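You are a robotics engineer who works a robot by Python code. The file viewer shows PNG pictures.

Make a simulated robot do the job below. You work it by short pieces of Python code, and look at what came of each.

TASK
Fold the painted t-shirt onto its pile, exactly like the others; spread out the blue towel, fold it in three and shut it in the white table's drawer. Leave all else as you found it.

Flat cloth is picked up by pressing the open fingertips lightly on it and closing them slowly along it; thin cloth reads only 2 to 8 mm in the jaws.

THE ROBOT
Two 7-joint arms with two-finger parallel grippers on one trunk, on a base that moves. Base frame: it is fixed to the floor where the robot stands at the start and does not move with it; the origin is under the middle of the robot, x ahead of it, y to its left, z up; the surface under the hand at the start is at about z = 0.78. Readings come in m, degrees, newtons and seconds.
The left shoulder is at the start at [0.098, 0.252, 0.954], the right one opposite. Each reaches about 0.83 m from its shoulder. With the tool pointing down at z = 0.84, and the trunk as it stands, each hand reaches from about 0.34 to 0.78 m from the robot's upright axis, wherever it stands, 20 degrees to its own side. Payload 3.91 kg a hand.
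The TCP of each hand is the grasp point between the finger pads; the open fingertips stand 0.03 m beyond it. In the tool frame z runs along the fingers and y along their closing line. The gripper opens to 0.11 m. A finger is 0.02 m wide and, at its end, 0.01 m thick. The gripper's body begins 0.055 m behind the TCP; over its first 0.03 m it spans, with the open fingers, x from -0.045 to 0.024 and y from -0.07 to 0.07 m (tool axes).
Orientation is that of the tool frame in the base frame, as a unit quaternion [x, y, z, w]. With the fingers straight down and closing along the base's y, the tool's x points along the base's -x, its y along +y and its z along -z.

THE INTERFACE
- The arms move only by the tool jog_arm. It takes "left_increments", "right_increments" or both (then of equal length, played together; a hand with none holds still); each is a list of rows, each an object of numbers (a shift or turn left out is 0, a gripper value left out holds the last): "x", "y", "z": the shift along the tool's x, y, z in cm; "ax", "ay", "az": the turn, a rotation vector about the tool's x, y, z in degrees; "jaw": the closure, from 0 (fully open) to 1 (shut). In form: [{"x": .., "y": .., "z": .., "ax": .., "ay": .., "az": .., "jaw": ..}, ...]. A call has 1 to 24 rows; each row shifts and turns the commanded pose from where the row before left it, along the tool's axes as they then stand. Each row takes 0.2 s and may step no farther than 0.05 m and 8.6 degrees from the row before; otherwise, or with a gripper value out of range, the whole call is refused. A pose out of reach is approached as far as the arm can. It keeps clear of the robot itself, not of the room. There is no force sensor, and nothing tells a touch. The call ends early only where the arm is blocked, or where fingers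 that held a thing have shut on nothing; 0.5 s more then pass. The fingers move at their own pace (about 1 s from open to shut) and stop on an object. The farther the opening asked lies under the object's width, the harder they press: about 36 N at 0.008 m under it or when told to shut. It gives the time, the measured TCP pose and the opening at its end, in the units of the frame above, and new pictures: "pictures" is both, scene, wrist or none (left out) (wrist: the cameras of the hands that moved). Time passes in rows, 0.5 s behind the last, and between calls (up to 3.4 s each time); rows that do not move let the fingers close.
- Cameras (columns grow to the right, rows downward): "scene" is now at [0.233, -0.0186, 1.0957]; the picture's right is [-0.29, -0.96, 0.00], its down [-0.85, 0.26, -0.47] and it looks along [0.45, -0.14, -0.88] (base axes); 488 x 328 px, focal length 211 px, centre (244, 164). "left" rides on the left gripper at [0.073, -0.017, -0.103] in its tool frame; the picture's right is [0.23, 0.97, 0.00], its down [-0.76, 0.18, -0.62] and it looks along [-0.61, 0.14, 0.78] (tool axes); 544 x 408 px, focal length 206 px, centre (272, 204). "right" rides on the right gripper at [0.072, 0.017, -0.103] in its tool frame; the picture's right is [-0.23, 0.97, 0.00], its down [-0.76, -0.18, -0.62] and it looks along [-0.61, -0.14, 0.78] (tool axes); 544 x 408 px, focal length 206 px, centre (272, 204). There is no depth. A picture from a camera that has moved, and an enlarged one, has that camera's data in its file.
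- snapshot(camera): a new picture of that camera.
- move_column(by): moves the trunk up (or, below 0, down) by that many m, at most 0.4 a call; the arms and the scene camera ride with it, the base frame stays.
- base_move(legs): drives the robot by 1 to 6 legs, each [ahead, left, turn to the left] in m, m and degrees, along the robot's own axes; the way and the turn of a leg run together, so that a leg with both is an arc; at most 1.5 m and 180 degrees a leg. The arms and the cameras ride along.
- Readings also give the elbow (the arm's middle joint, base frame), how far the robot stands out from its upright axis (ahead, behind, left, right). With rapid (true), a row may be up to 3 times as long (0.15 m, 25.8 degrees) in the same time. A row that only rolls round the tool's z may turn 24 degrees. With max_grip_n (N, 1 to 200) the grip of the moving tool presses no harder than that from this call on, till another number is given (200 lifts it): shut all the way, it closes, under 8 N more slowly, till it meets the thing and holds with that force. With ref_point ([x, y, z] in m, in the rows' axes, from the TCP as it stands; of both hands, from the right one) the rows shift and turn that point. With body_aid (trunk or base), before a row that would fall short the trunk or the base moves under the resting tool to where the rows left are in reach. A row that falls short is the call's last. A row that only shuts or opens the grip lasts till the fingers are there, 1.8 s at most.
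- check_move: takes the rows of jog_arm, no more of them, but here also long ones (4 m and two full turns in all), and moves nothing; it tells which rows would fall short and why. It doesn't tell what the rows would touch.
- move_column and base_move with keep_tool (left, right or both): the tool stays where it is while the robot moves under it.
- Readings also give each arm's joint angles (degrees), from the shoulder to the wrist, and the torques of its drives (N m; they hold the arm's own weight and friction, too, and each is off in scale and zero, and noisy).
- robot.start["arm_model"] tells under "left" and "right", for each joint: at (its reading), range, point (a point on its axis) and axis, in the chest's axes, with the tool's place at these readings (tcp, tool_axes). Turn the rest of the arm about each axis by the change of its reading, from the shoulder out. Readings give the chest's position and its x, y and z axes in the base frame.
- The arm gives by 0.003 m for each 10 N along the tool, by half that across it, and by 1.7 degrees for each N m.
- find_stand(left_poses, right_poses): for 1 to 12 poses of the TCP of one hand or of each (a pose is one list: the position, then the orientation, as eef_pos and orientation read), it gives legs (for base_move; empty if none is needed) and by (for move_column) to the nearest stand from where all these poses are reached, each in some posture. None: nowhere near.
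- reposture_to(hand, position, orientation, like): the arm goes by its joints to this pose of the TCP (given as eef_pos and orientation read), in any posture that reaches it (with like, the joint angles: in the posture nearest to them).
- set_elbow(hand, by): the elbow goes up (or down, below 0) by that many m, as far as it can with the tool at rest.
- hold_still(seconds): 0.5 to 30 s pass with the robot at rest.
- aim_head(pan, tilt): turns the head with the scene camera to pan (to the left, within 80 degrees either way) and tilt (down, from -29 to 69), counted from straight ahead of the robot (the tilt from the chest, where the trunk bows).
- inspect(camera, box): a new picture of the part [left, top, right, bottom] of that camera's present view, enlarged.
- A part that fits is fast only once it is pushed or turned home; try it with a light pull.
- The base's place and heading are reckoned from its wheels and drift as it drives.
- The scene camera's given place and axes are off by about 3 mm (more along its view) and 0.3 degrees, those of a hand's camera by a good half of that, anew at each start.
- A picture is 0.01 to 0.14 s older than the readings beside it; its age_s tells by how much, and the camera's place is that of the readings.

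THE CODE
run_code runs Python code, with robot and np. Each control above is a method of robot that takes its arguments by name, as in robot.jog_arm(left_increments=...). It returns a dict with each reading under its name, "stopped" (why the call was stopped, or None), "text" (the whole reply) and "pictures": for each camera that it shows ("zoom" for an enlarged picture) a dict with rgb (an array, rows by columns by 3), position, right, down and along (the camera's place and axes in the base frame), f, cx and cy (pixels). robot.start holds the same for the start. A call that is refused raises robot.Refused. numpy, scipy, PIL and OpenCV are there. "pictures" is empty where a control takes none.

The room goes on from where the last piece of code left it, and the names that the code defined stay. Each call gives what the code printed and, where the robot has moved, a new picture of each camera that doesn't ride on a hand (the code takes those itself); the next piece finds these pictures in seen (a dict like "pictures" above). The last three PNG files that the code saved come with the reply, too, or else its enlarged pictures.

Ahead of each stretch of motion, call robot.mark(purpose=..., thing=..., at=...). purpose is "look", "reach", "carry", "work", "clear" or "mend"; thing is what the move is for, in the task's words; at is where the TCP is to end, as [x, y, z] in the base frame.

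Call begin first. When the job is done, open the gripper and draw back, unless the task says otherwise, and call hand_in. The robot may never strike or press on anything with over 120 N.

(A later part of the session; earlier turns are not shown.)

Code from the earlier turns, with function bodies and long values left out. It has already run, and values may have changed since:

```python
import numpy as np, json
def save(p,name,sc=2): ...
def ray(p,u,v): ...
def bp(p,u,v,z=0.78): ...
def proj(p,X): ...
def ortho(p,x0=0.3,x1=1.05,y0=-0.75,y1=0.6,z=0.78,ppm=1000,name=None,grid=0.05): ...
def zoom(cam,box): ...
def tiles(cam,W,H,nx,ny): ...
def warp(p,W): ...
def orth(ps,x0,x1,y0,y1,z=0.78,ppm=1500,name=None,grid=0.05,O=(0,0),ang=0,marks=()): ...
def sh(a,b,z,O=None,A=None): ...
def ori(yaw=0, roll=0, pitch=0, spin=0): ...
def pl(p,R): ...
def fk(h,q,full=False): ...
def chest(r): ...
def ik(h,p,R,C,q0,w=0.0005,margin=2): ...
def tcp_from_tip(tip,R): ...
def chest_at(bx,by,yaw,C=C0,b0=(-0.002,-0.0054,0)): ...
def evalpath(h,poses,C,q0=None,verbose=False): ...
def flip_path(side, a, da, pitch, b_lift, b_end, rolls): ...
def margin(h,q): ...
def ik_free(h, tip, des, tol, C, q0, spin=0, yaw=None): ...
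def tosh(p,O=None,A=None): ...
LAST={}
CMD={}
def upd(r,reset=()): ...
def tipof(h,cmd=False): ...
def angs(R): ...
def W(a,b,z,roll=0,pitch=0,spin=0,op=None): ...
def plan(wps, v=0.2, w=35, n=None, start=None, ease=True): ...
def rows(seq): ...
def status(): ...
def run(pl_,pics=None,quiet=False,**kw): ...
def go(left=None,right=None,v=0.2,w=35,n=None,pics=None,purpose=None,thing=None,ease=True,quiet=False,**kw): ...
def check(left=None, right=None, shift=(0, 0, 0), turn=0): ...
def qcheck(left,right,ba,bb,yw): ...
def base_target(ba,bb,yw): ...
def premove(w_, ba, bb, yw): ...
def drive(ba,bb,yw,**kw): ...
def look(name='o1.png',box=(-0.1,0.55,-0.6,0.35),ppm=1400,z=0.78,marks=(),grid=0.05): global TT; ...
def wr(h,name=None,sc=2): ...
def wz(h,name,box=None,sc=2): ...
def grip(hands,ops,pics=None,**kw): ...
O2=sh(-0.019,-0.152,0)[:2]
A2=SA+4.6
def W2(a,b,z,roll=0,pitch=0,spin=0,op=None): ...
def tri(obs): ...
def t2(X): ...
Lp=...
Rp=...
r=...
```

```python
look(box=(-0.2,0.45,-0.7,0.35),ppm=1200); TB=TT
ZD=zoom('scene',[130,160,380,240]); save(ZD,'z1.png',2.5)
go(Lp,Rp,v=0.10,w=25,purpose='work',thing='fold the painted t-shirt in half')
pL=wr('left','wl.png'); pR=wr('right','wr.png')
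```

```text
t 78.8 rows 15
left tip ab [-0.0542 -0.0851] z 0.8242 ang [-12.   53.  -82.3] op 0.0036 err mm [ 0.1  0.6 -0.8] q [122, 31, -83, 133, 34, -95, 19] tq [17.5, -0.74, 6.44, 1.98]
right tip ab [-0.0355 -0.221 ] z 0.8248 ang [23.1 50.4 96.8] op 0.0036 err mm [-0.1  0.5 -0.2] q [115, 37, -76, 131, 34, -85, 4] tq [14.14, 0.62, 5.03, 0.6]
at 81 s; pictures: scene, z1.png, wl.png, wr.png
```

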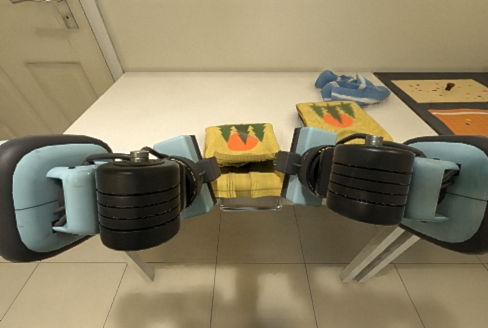

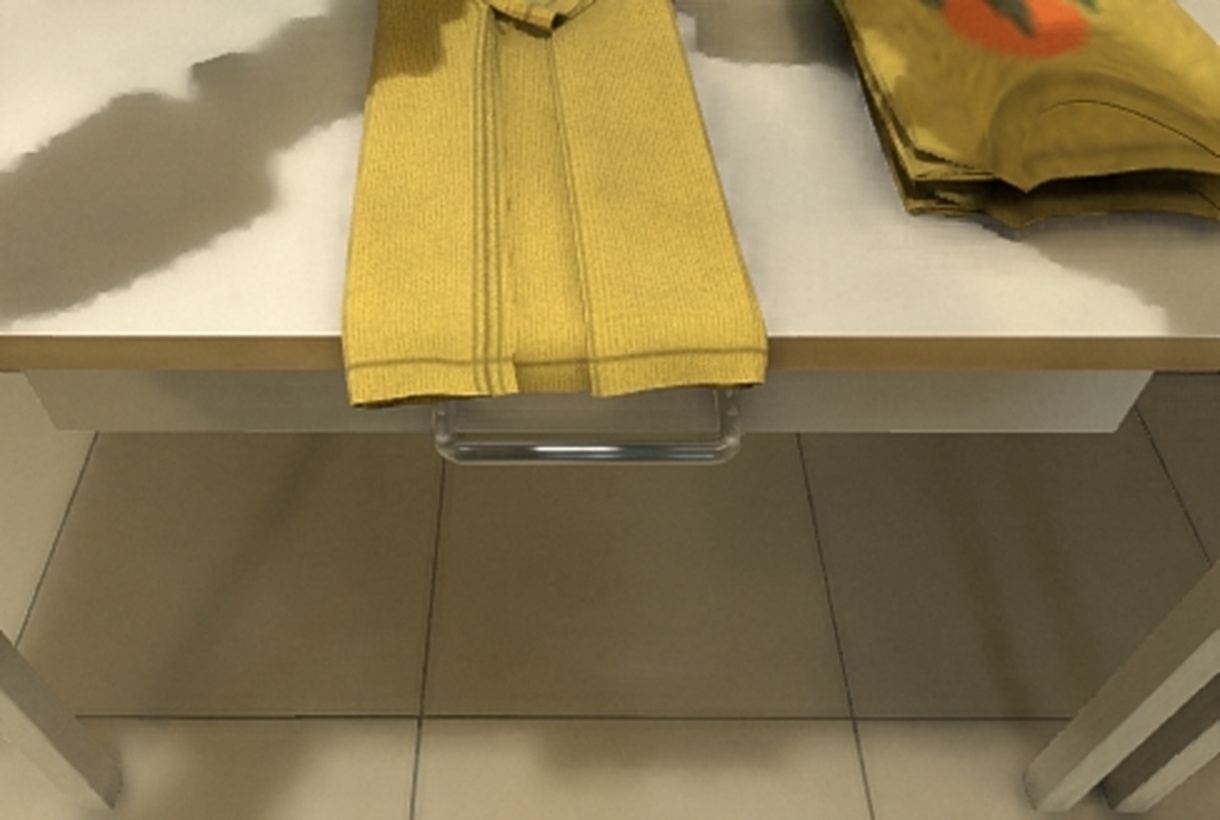

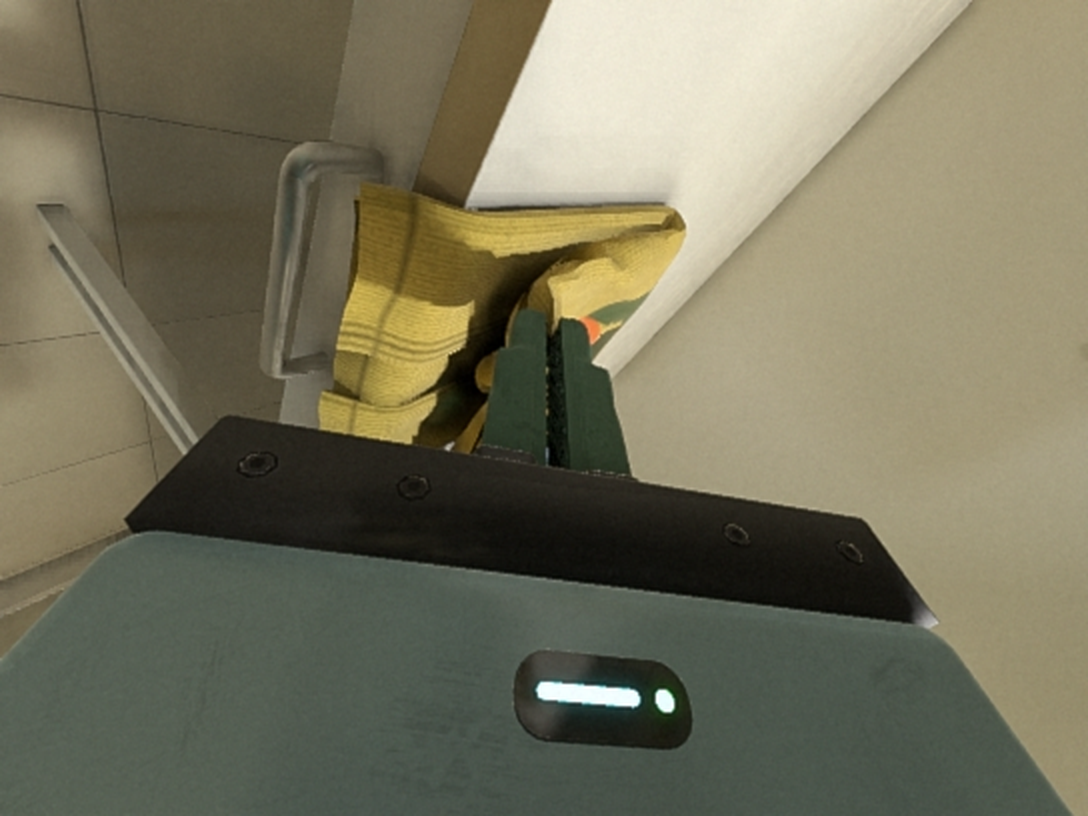

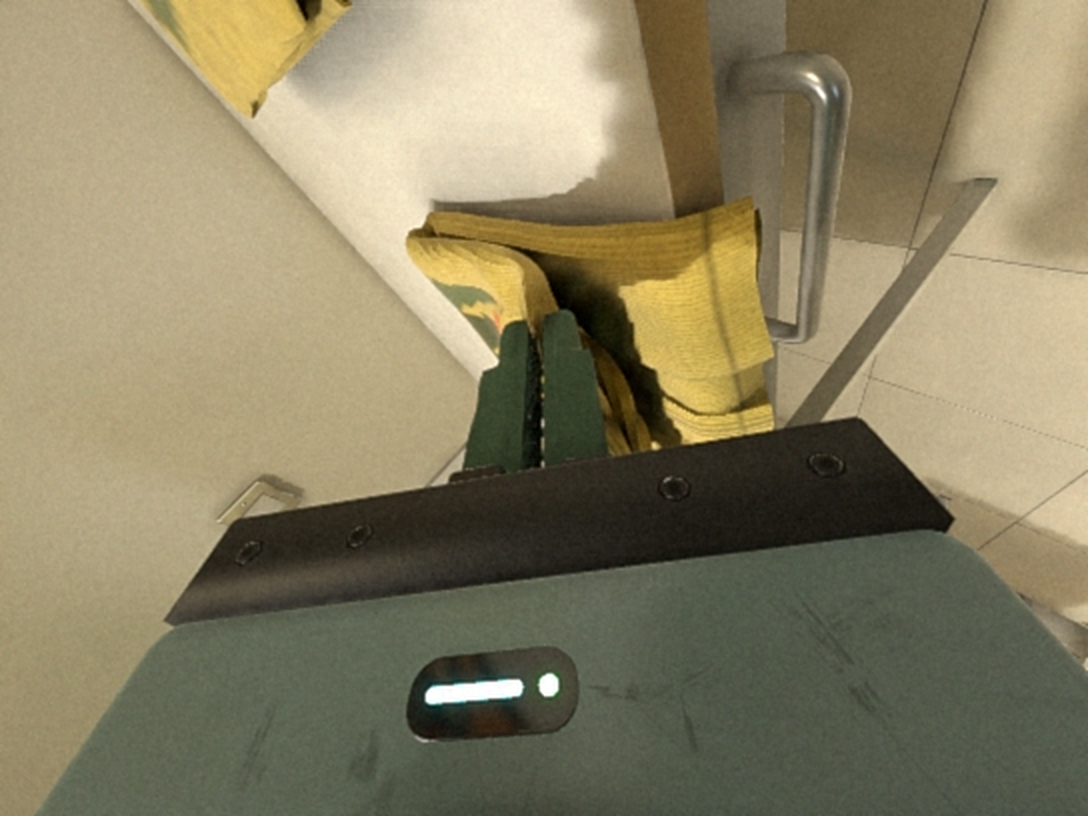

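View /workdir/runs/start0/o1.png

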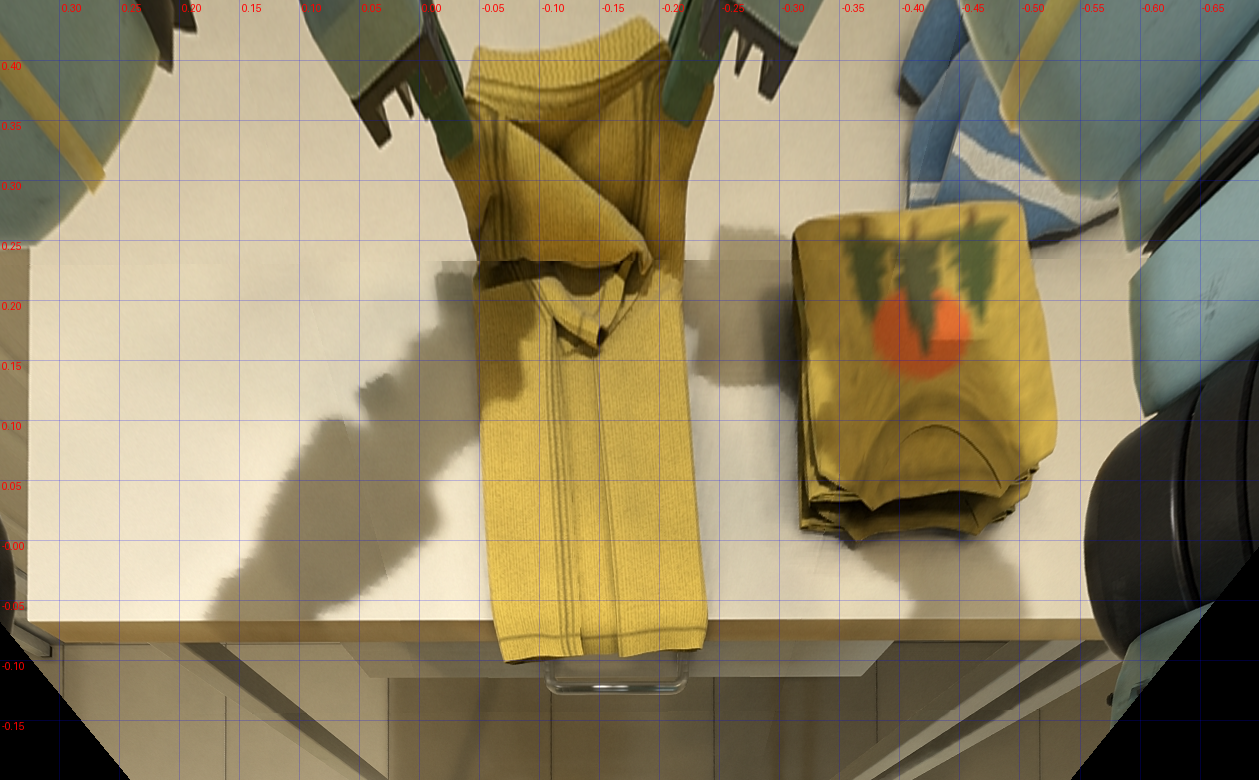

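```python
Zs=zoom('scene',[190,112,300,212]); save(Zs,'z1.png',3)
X,res=tri([(ZD,353/2.5,405/2.5),(pL,360/2,184/2)]); print('hem L',t2(X),res)
X,res=tri([(ZD,765/2.5,383/2.5),(pR,751/2,197/2)]); print('hem R',t2(X),res)
X,res=tri([(ZD,518/2.5,392/2.5),(pL,336/2,349/2)]); print('flapL corner',t2(X),res)
X,res=tri([(ZD,594/2.5,397/2.5),(pR,773/2,358/2),(pL,320/2,393/2)]); print('flapR corner',t2(X),res)
print('edge L',t2(bp(pL,468/2,207/2,0.78)),'edge R',t2(bp(pR,675/2,218/2,0.78)))
look(box=(-0.15,0.3,-0.35,0.05),ppm=2500,z=0.795,grid=0.025);
```

```text
hem L [-0.0687  0.0895  0.7684] [0.0007 0.0007]
hem R [-0.0667 -0.0824  0.7644] [0.0001 0.0001]
flapL corner [-0.0697  0.0219  0.7714] [0.0009 0.0009]
flapR corner [-0.07   -0.0115  0.766 ] [0.0021 0.0016 0.0019]
edge L [-0.0375  0.0898  0.78  ] edge R [-0.0525 -0.0861  0.78  ]
at 82 s; pictures: z1.png, o1.png
```

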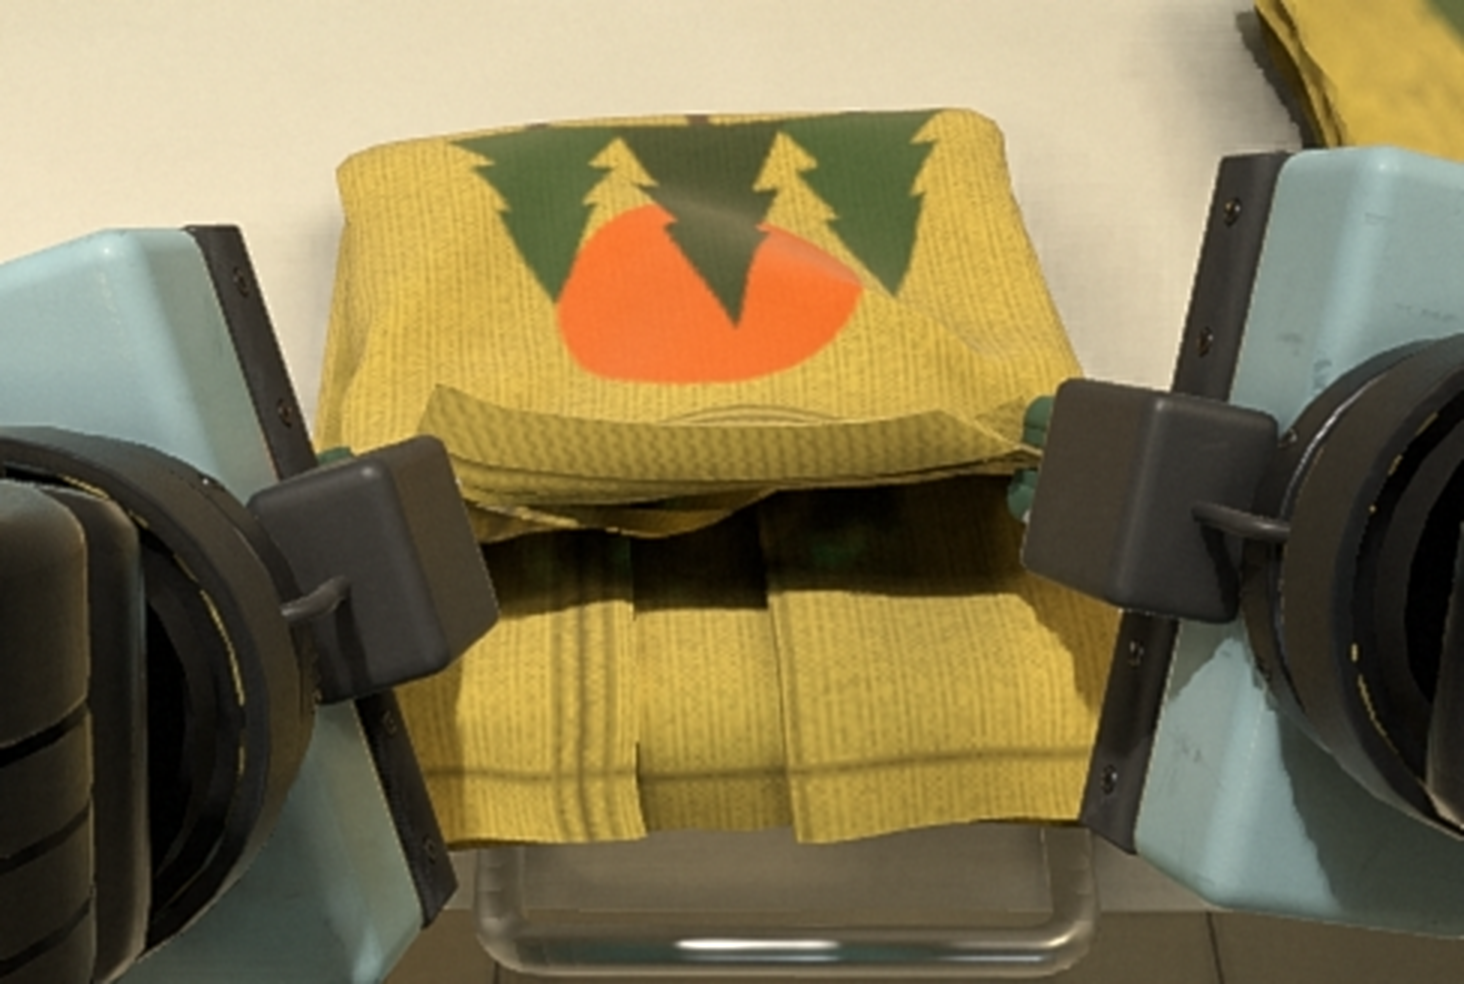

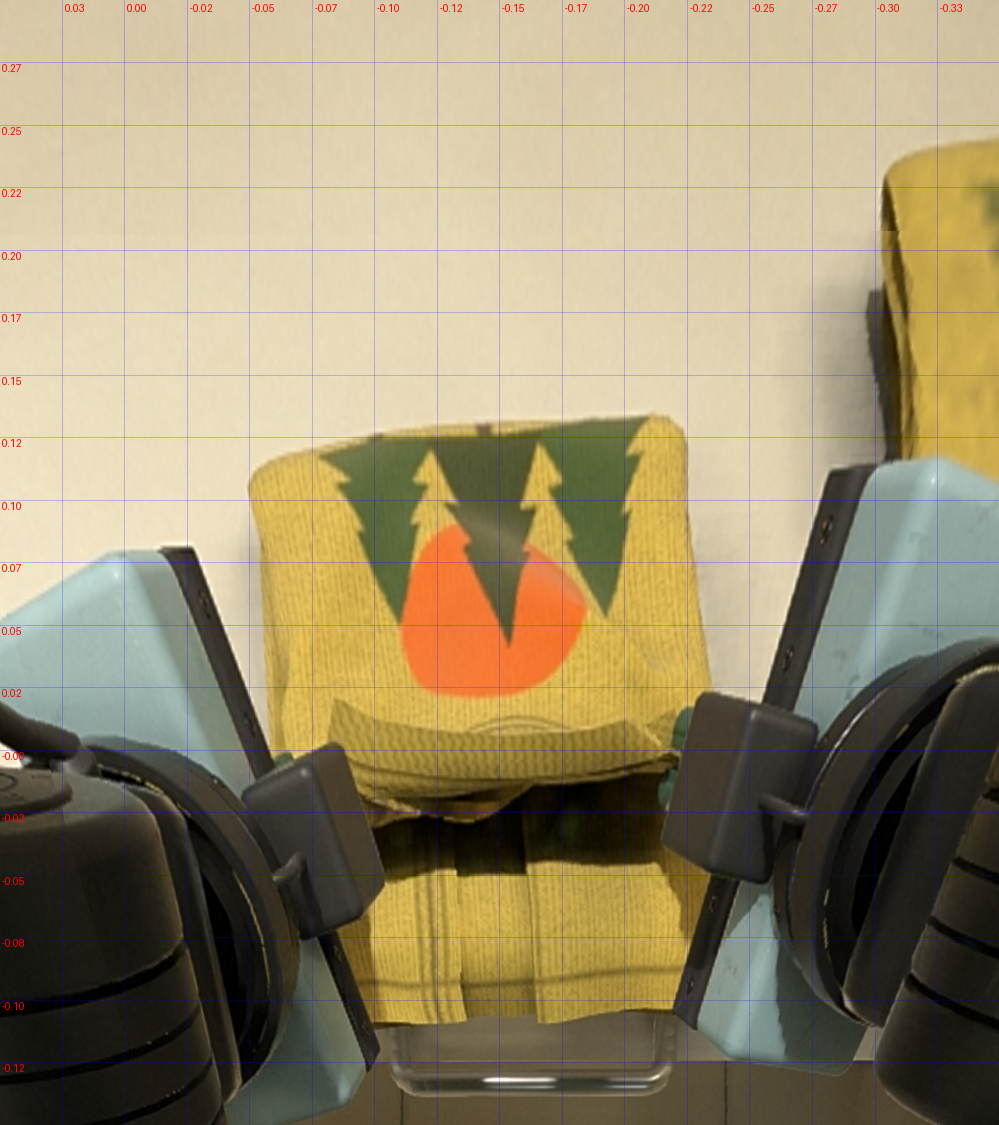

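```python
def WY(h,a,b,z,pitch,dy=15,op=None,O=None,A=None):
    s=1 if h=='left' else -1; O=O2 if O is None else O; A=A2 if A is None else A
    return (sh(a,b,z,O,A),ori(A-s*dy,0,pitch,-s*90),op)
Lset=[W2(-0.042,0.069,0.808,-16,54,-90),W2(-0.046,0.069,0.798,-15,55,-90)]
Rset=[W2(-0.038,-0.068,0.808,16,54,90),W2(-0.044,-0.068,0.798,15,55,90)]
for dy in (12,18,25):
  for pi in (65,75):
    Lp=Lset+[WY('left',-0.095,0.075,0.81,60,dy),WY('left',-0.095,0.075,0.78,pi,dy),WY('left',-0.052,0.066,0.78,pi,dy)]
    Rp=Rset+[WY('right',-0.095,-0.075,0.81,60,dy),WY('right',-0.095,-0.075,0.78,pi,dy),WY('right',-0.052,-0.066,0.78,pi,dy)]
    print(dy,pi); check(Lp,Rp)
C=chest(LAST)
Lp=Lset+[WY('left',-0.095,0.075,0.81,60,18),WY('left',-0.095,0.075,0.78,75,18),WY('left',-0.052,0.066,0.78,75,18)]
evalpath('left',[(tcp_from_tip(t,R),R) for t,R,o in Lp],C,np.array(LAST['left_joint angles']),True);
```

```text
12 65
left hand would fall short: row 3, 4 (row 3: joint 4 at its end (1 is at the shoulder); short by 0.007 m and 2.0 degrees; another posture of the arm reaches the last pose; with body_aid the robot looks for a place from which the rows are in reach)
right hand would fall short: row 3, 4 (row 3: joint 4 at its end (1 is at the shoulder); short by 0.016 m and 6.0 degrees; another posture of the arm reaches the last pose; with body_aid the robot looks for a place from which the rows are in reach)
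12 75
left hand would fall short: row 3, 4 (row 3: joint 4 at its end (1 is at the shoulder); short by 0.007 m and 2.0 degrees; another posture of the arm reaches the last pose; with body_aid the robot looks for a place from which the rows are in reach)
right hand would fall short: row 3, 4 (row 3: joint 4 at its end (1 is at the shoulder); short by 0.016 m and 6.0 degrees; another posture of the arm reaches the last pose; with body_aid the robot looks for a place from which the rows are in reach)
18 65
left hand would fall short: row 3, 4 (row 3: joint 4 at its end (1 is at the shoulder); short by 0.014 m and 6.0 degrees; another posture of the arm reaches the last pose; with body_aid the robot looks for a place from which the rows are in reach)
right hand would fall short: row 3, 4 (row 3: joint 4 at its end (1 is at the shoulder); short by 0.018 m and 8.0 degrees; another posture of the arm reaches the last pose; with body_aid the robot looks for a place from which the rows are in reach)
18 75
left hand would fall short: row 3, 4 (row 3: joint 4 at its end (1 is at the shoulder); short by 0.014 m and 6.0 degrees; another posture of the arm reaches the last pose; with body_aid the robot looks for a place from which the rows are in reach)
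right hand would fall short: row 3, 4 (row 3: joint 4 at its end (1 is at the shoulder); short by 0.018 m and 8.0 degrees; another posture of the arm reaches the last pose; with body_aid the robot looks for a place from which the rows are in reach)
25 65
left hand would fall short: row 3, 4 (row 3: joint 4 at its end (1 is at the shoulder); short by 0.019 m and 10.0 degrees; another posture of the arm reaches the last pose; with body_aid the robot looks for a place from which the rows are in reach)
right hand would fall short: row 3, 4 (row 3: joint 4 at its end (1 is at the shoulder); short by 0.019 m and 9.0 degrees; another posture of the arm reaches the last pose; with body_aid the robot looks for a place from which the rows are in reach)
25 75
left hand would fall short: row 3, 4 (row 3: joint 4 at its end (1 is at the shoulder); short by 0.019 m and 10.0 degrees; another posture of the arm reaches the last pose; with body_aid the robot looks for a place from which the rows are in reach)
right hand would fall short: row 3, 4 (row 3: joint 4 at its end (1 is at the shoulder); short by 0.019 m and 9.0 degrees; another posture of the arm reaches the last pose; with body_aid the robot looks for a place from which the rows are in reach)
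left [ 0.386 -0.028  0.825] [121.  30. -87. 135.  29. -99.  21.] 0.0 0.0 [0.24 0.28 0.91]
left [ 0.382 -0.029  0.815] [ 120.   29.  -89.  135.   26. -100.   21.] 0.0 0.0 [0.24 0.27 0.91]
left [ 0.332 -0.031  0.825] [  99.   26.  -72.  142.   15. -109.  -17.] 0.0195 3.1 [0.22 0.25 0.81]
left [ 0.329 -0.031  0.788] [ 98.  31. -94. 142. -19. -99.  -6.] 0.0155 2.1 [0.19 0.28 0.8 ]
left [ 0.373 -0.03   0.788] [101.  35. -91. 139. -12. -91.  -6.] 0.0 0.0 [0.19 0.3  0.82]
at 82 s; pictures: scene
```

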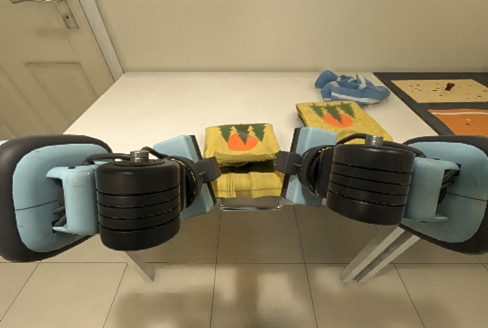

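```python
go(Lset,Rset,v=0.05,w=20,purpose='work',thing='fold the painted t-shirt in half',quiet=True)
go([W2(-0.052,0.069,0.806,-15,55,-90,0.026)],[W2(-0.05,-0.068,0.806,15,55,90,0.026)],n=2,ease=False,purpose='clear',thing='painted t-shirt, folded in half',quiet=True)
r=drive(-0.675,-0.161,0)
Zs=zoom('scene',[190,100,300,200]); save(Zs,'z1.png',3)
pL=wr('left','wl.png'); pR=wr('right','wr.png')
```

```text
leg [-0.078 -0.006 -0.13 ] None [-0.1783, -0.1884, 8.2] [-0.673 -0.163] [0.55, 0.32, 0.45, 0.49]
left tip ab [-0.1534 -0.0931] z 0.8058 ang [ -8.4  56.  -81.8] op 0.0257 err mm [0. 0. 0.] q [120, 28, -88, 136, 27, -102, 22] tq [16.64, -1.24, 6.35, 2.88]
right tip ab [-0.1411 -0.2296] z 0.8065 ang [20.7 53.5 97.1] op 0.0255 err mm [0. 0. 0.] q [114, 36, -81, 137, 26, -91, 8] tq [13.69, 0.15, 4.74, 0.78]
at 86 s; pictures: scene, z1.png, wl.png, wr.png
```

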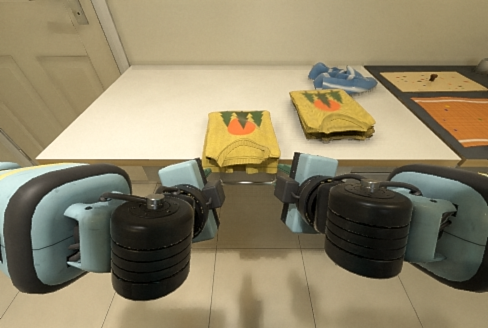

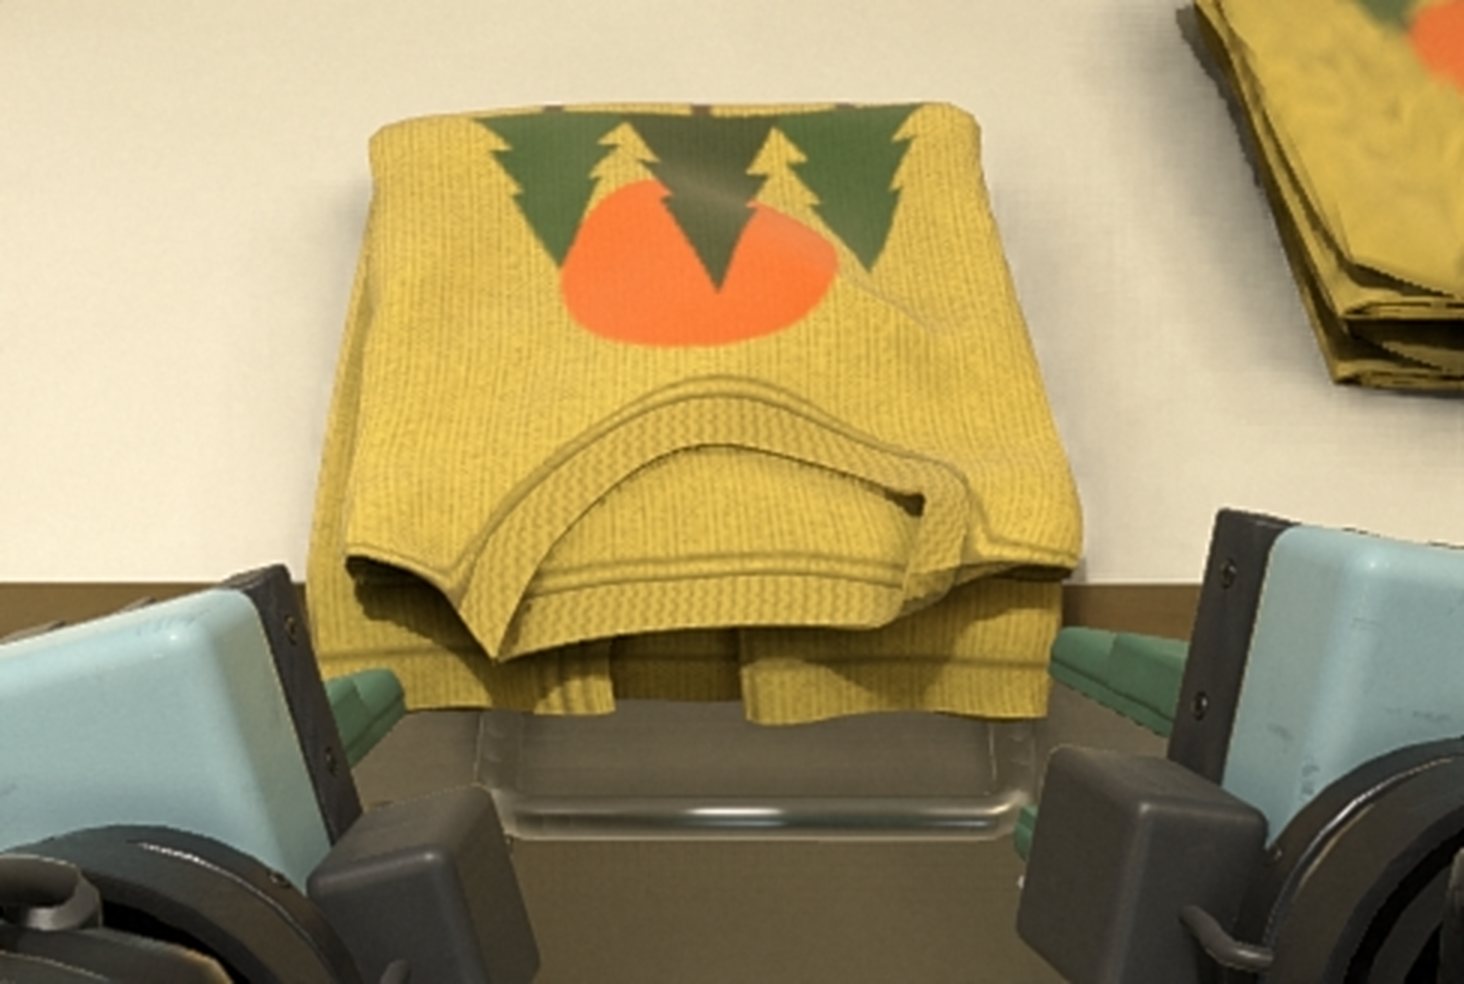

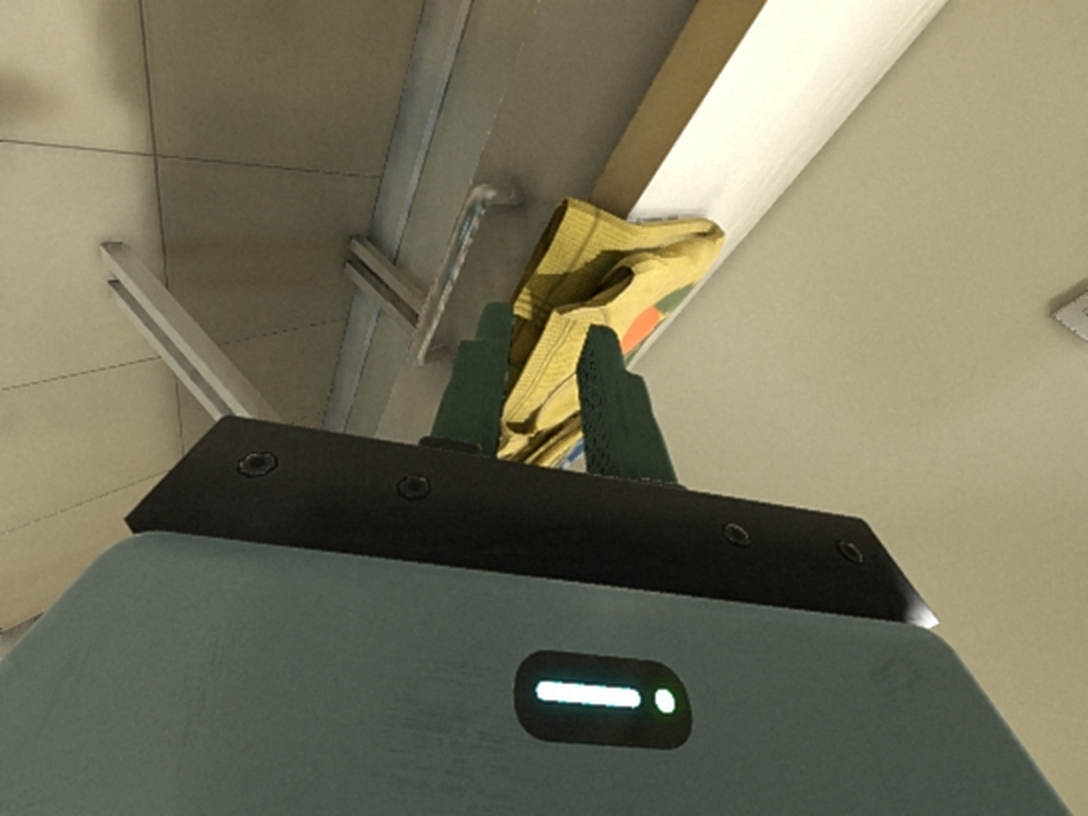

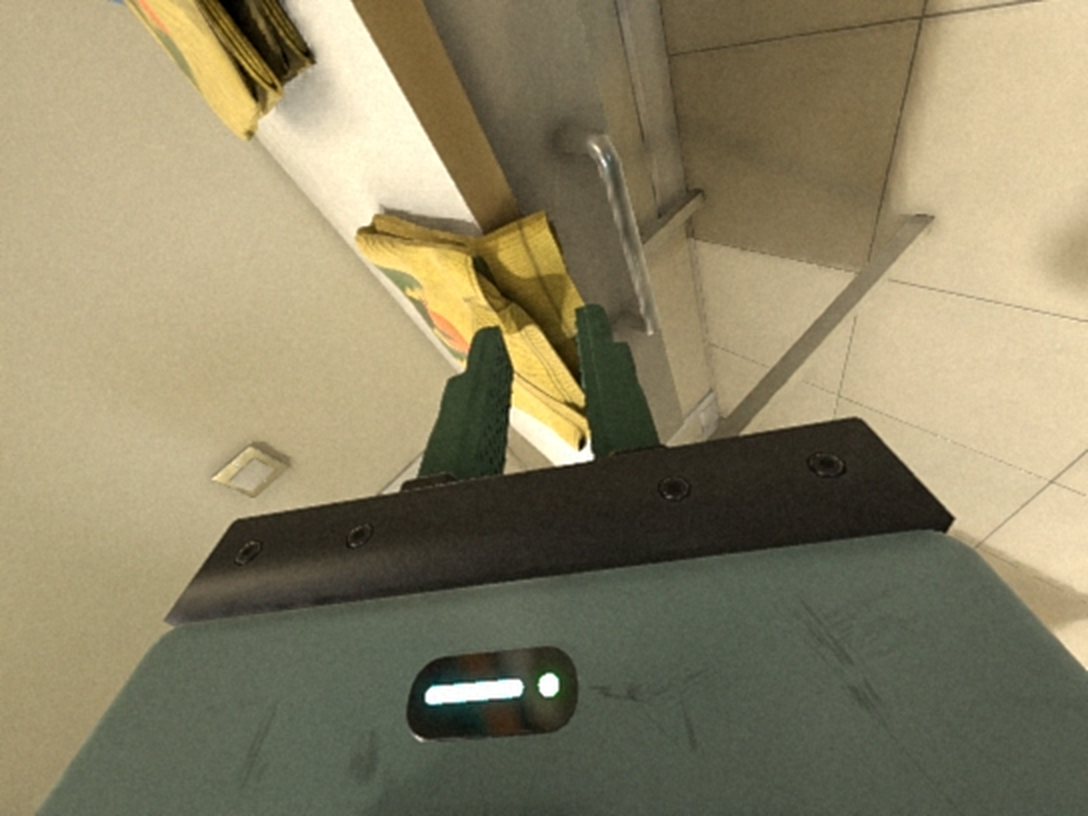

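```python
Zl=zoom('left',[230,80,390,240]); Zr=zoom('right',[165,85,325,245]); save(Zl,'z2.png',2); save(Zr,'z3.png',2)
print(Zl['rgb'].shape)
for nm,obs in [('hem R',[(Zs,1047/3,716/3),(pR,545/2,211/2)]),('shoulder L',[(Zs,346/3,556/3),(pL,622/2,266/2)]),('collar tip L',[(Zs,497/3,660/3),(pL,553/2,310/2)]),('shoulder R',[(Zs,1080/3,566/3),(pR,474/2,255/2)]),('flapL corner',[(Zs,612/3,712/3),(pL,513/2,304/2)])]:
    X,res=tri(obs); print(nm,t2(X),res)
print('edge',[t2(bp(Zs,u/3,582/3,0.78)) for u in (300,1090)],t2(bp(pL,627/2,219/2,0.78)),t2(bp(pR,483/2,232/2,0.78)))
look(box=(-0.15,0.3,-0.55,0.05),ppm=2200,z=0.797,grid=0.025);
```

```text
(408, 544, 3)
hem R [-0.0685 -0.0778  0.7508] [0.0012 0.0012]
shoulder L [-0.0563  0.0819  0.7985] [0.0032 0.0032]
collar tip L [-0.0783  0.0505  0.7866] [0.0016 0.0016]
shoulder R [-0.061  -0.0817  0.7911] [0.0003 0.0003]
flapL corner [-0.067   0.027   0.7582] [0.0005 0.0005]
edge [array([-0.0408,  0.0982,  0.78  ]), array([-0.0547, -0.0868,  0.78  ])] [-0.0382  0.0917  0.78  ] [-0.0574 -0.0856  0.78  ]
at 86 s; pictures: z2.png, z3.png, o1.png
```

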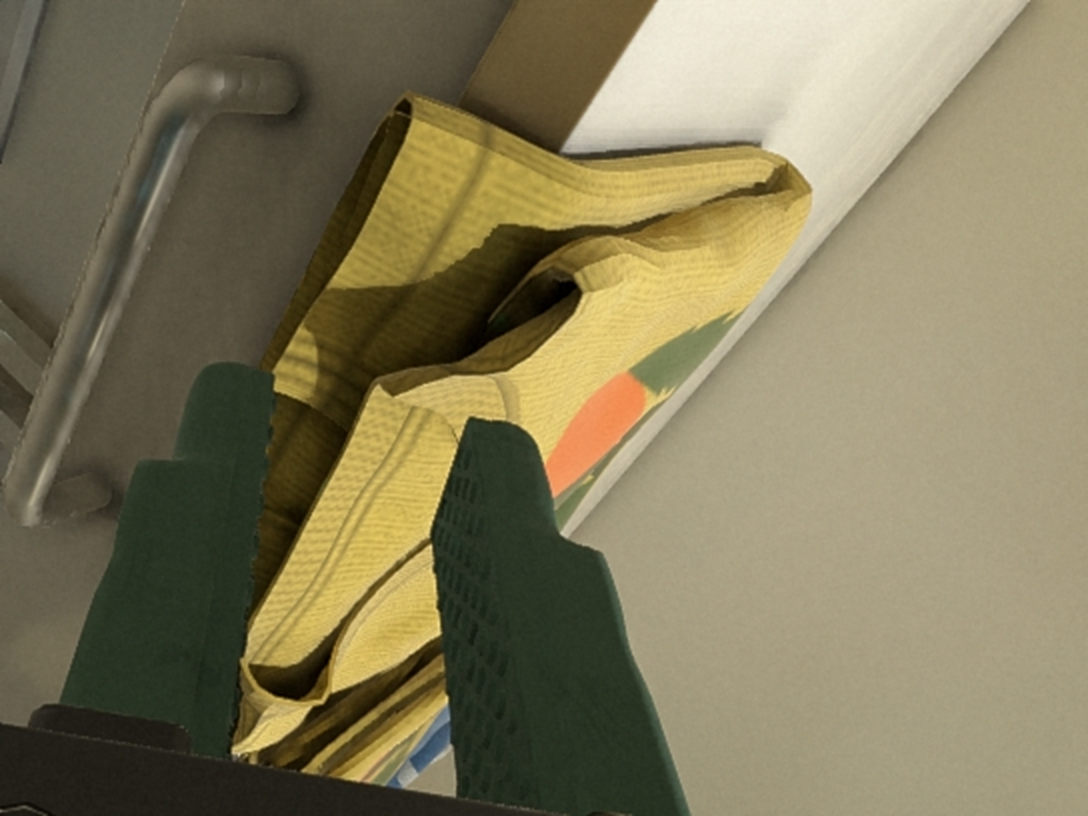

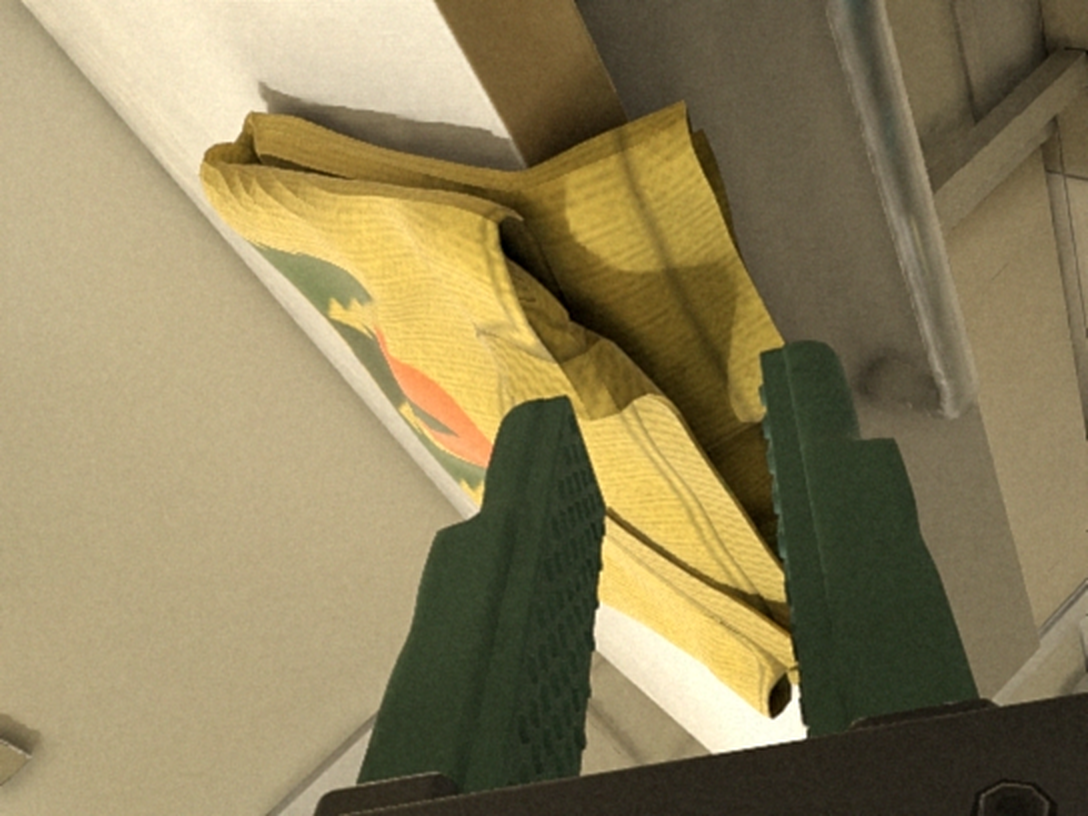

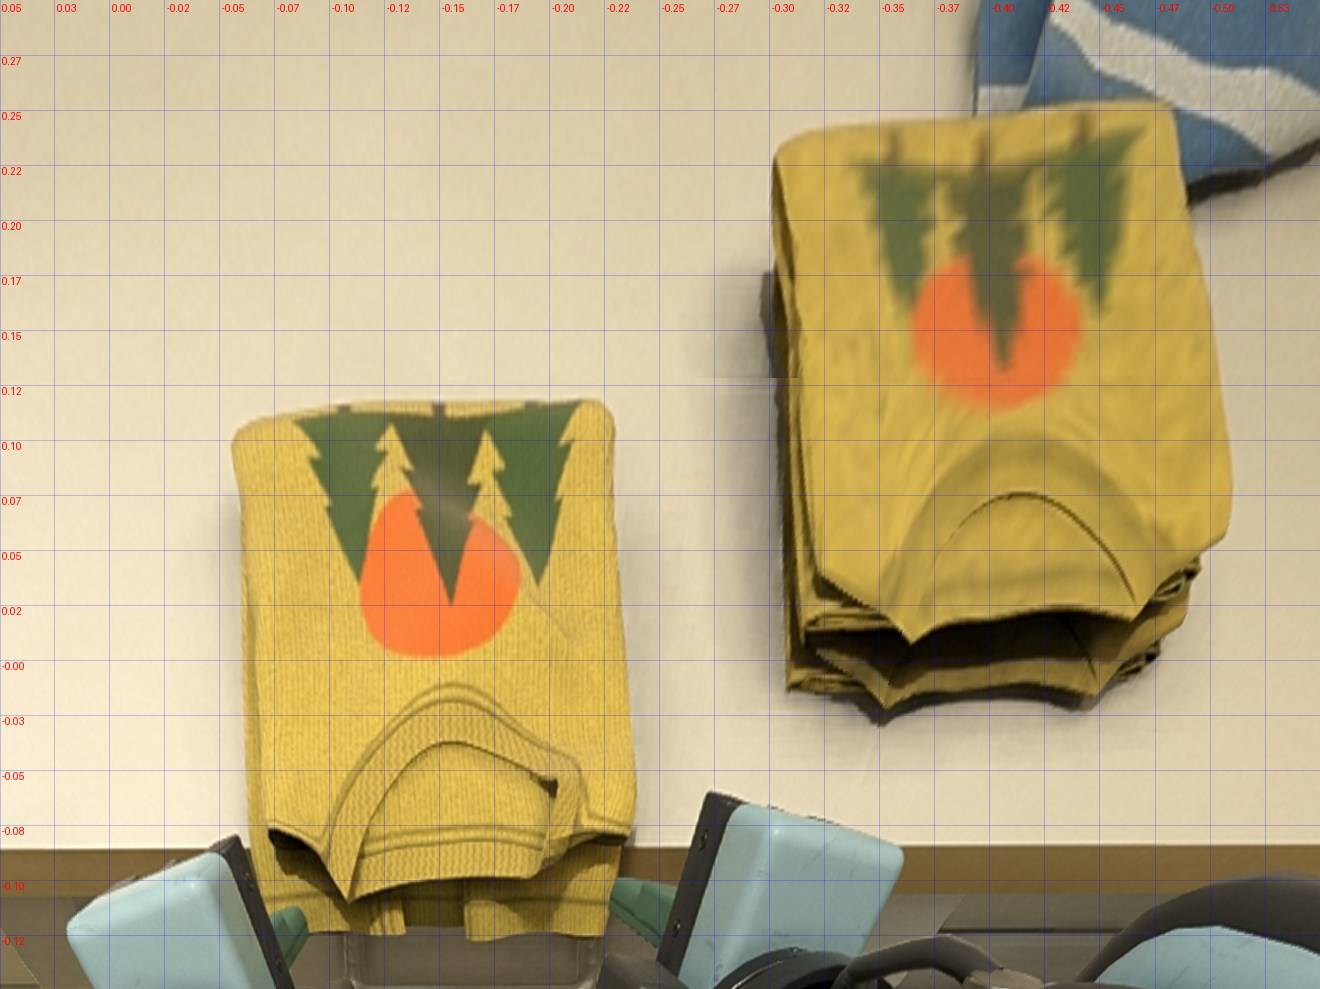

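```python
def t1(X): return np.r_[tosh(X),X[2]].round(4)
for nm,obs in [('L mount',[(Zl,285/2,85/2),(ZD,445/2.5,408/2.5)]),('L corner',[(Zl,195/2,90/2),(ZD,450/2.5,451/2.5),(pR,648/2,327/2)]),('R mount',[(pR,568/2,140/2),(ZD,728/2.5,405/2.5),(Zl,105/2,492/2)]),('R corner',[(pR,601/2,147/2),(ZD,728/2.5,451/2.5),(Zl,25/2,510/2)]),('hem L',[(Zl,410/2,95/2),(Zr,2*0+0,0)])][:4]:
    X,res=tri(obs); print(nm,t1(X),t2(X),res)
def lowtip(h,a,b,z,op,pitch,dy=15,O=None,A=None):
    t,R,_=WY(h,a,b,z,pitch,dy,None,O,A); y=R.apply([0,1,0]); y=y*np.sign(y[2])
    return (t+y*op/2,R,op)
Lp=[lowtip('left',-0.10,0.07,0.752,0.06,70),lowtip('left',-0.075,0.066,0.739,0.075,78),lowtip('left',-0.047,0.063,0.740,0.075,78)]
Rp=[lowtip('right',-0.10,-0.068,0.75,0.06,70),lowtip('right',-0.078,-0.062,0.735,0.075,78),lowtip('right',-0.052,-0.058,0.736,0.075,78)]
r=check(Lp+[lowtip('left',-0.035,0.063,0.795,0.03,72)],Rp+[lowtip('right',-0.035,-0.06,0.795,0.03,72)])
```

```text
L mount [-0.0501 -0.096   0.7079] [-0.0265  0.0584  0.7079] [0.0024 0.0024]
L corner [-0.0666 -0.1023  0.6983] [-0.0435  0.0533  0.6983] [0.0008 0.0032 0.0025]
R mount [-0.041  -0.2366  0.701 ] [-0.0287 -0.0826  0.701 ] [0.0025 0.0033 0.0046]
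R corner [-0.0696 -0.2347  0.7006] [-0.057  -0.0784  0.7006] [0.0019 0.0025 0.001 ]
every row is in reach
at 86 s; pictures: scene
```

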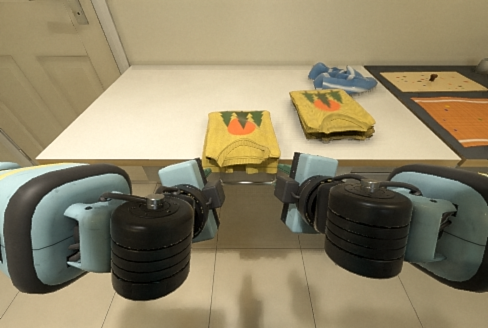

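```python
Lp=[lowtip('left',-0.105,0.07,0.755,0.06,68),lowtip('left',-0.08,0.066,0.739,0.08,78),lowtip('left',-0.049,0.063,0.740,0.08,78)]
Rp=[lowtip('right',-0.105,-0.068,0.753,0.06,68),lowtip('right',-0.083,-0.062,0.735,0.08,78),lowtip('right',-0.054,-0.058,0.736,0.08,78)]
go(Lp,Rp,v=0.08,w=25,purpose='reach',thing='folded painted t-shirt (open end)')
Zl=wz('left','wl.png',[130,60,410,270]); Zr=wz('right','wr.png',[140,60,420,270])
```

```text
t 88.7 rows 10
left tip ab [-0.0642 -0.0947] z 0.7788 ang [ -38.9   74.1 -130.2] op 0.0797 err mm [ 0.5  0.  -0.3] q [121, 31, -106, 123, -6, -82, 12] tq [17.87, -0.65, 7.25, 3.09]
right tip ab [-0.0603 -0.211 ] z 0.7742 ang [ 57.5  67.1 149.7] op 0.0796 err mm [-0.   0.4 -0.9] q [108, 37, -94, 122, -10, -67, 0] tq [13.8, 0.53, 5.16, 1.89]
at 89 s; pictures: scene, wl.png, wr.png
```

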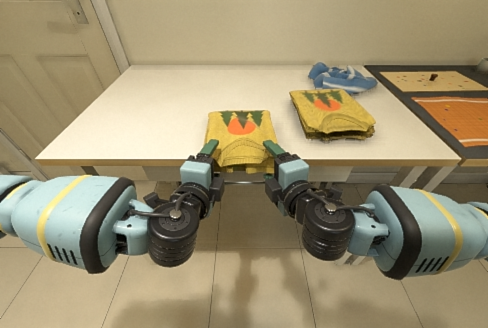

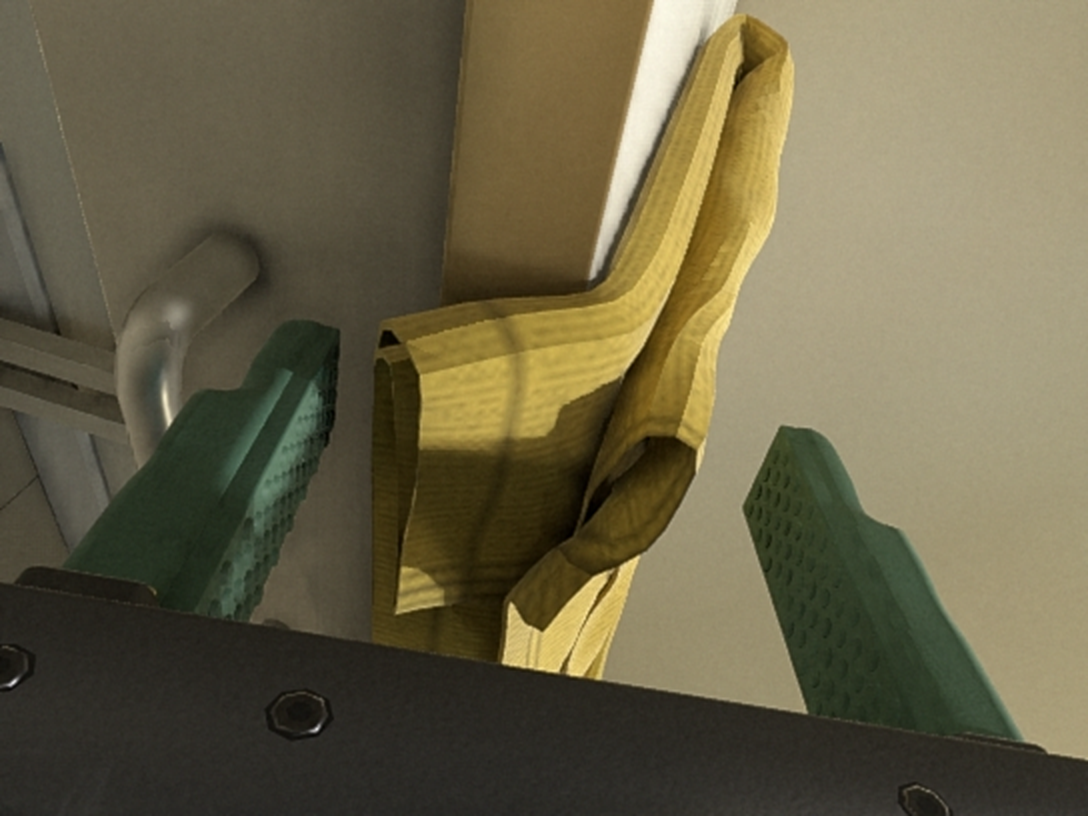

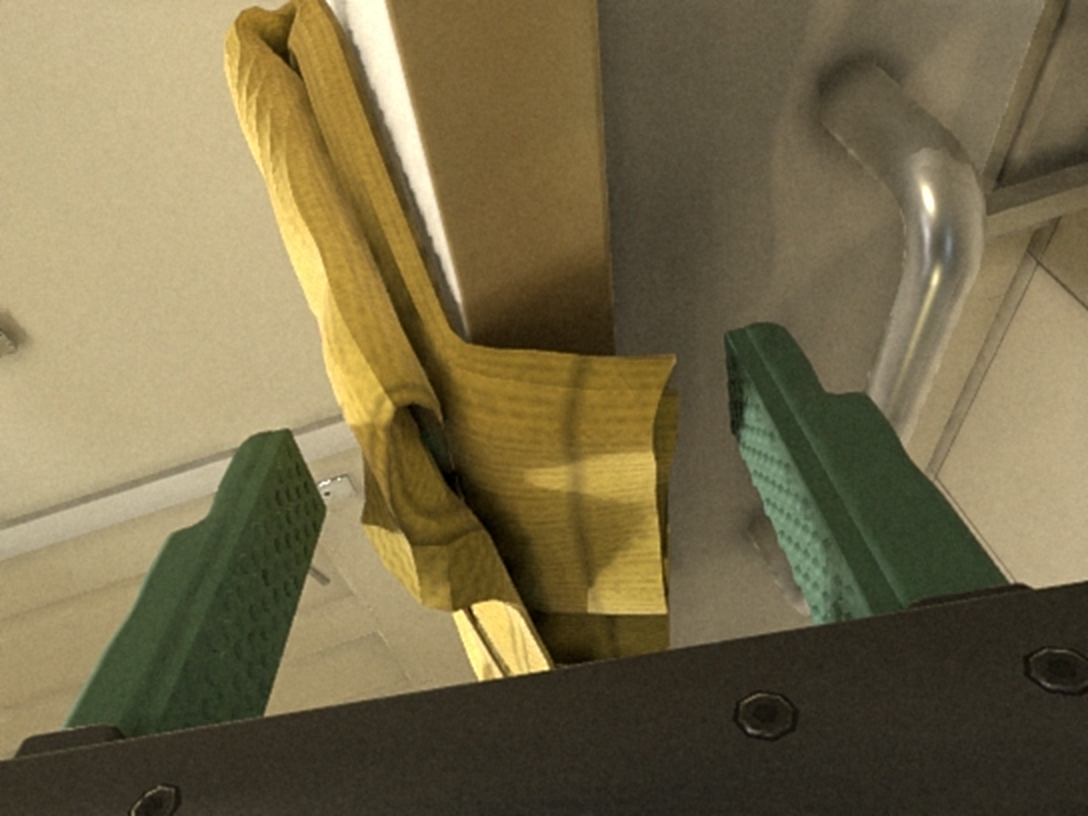

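```python
Lp=[lowtip('left',a,0.063,z,op,78) for a,z,op in[(-0.050,0.752,0.07),(-0.057,0.763,0.062),(-0.062,0.777,0.05),(-0.060,0.790,0.042)]]
Rp=[lowtip('right',a,-0.058,z,op,78) for a,z,op in[(-0.058,0.748,0.07),(-0.066,0.760,0.062),(-0.072,0.775,0.05),(-0.070,0.790,0.042)]]
go(Lp,Rp,n=11,purpose='work',thing='lift the hem of the folded painted t-shirt')
Zl=wz('left','wl.png',[130,60,410,270]); Zr=wz('right','wr.png',[140,60,420,270]); save(zoom('scene',[190,100,300,200]),'z1.png',2.5)
```

```text
t 91.5 rows 11
left tip ab [-0.0797 -0.0949] z 0.8104 ang [ -39.8   74.1 -131.1] op 0.041 err mm [-0.1 -0.1 -0.2] q [123, 32, -104, 128, -3, -85, 9] tq [18.15, -1.04, 7.21, 2.97]
right tip ab [-0.0799 -0.2134] z 0.8099 ang [ 57.5  66.9 149.5] op 0.0408 err mm [ 0.   0.6 -0.7] q [111, 38, -91, 129, -5, -71, -4] tq [14.28, 0.43, 5.4, 1.78]
at 92 s; pictures: scene, wl.png, wr.png, z1.png
```

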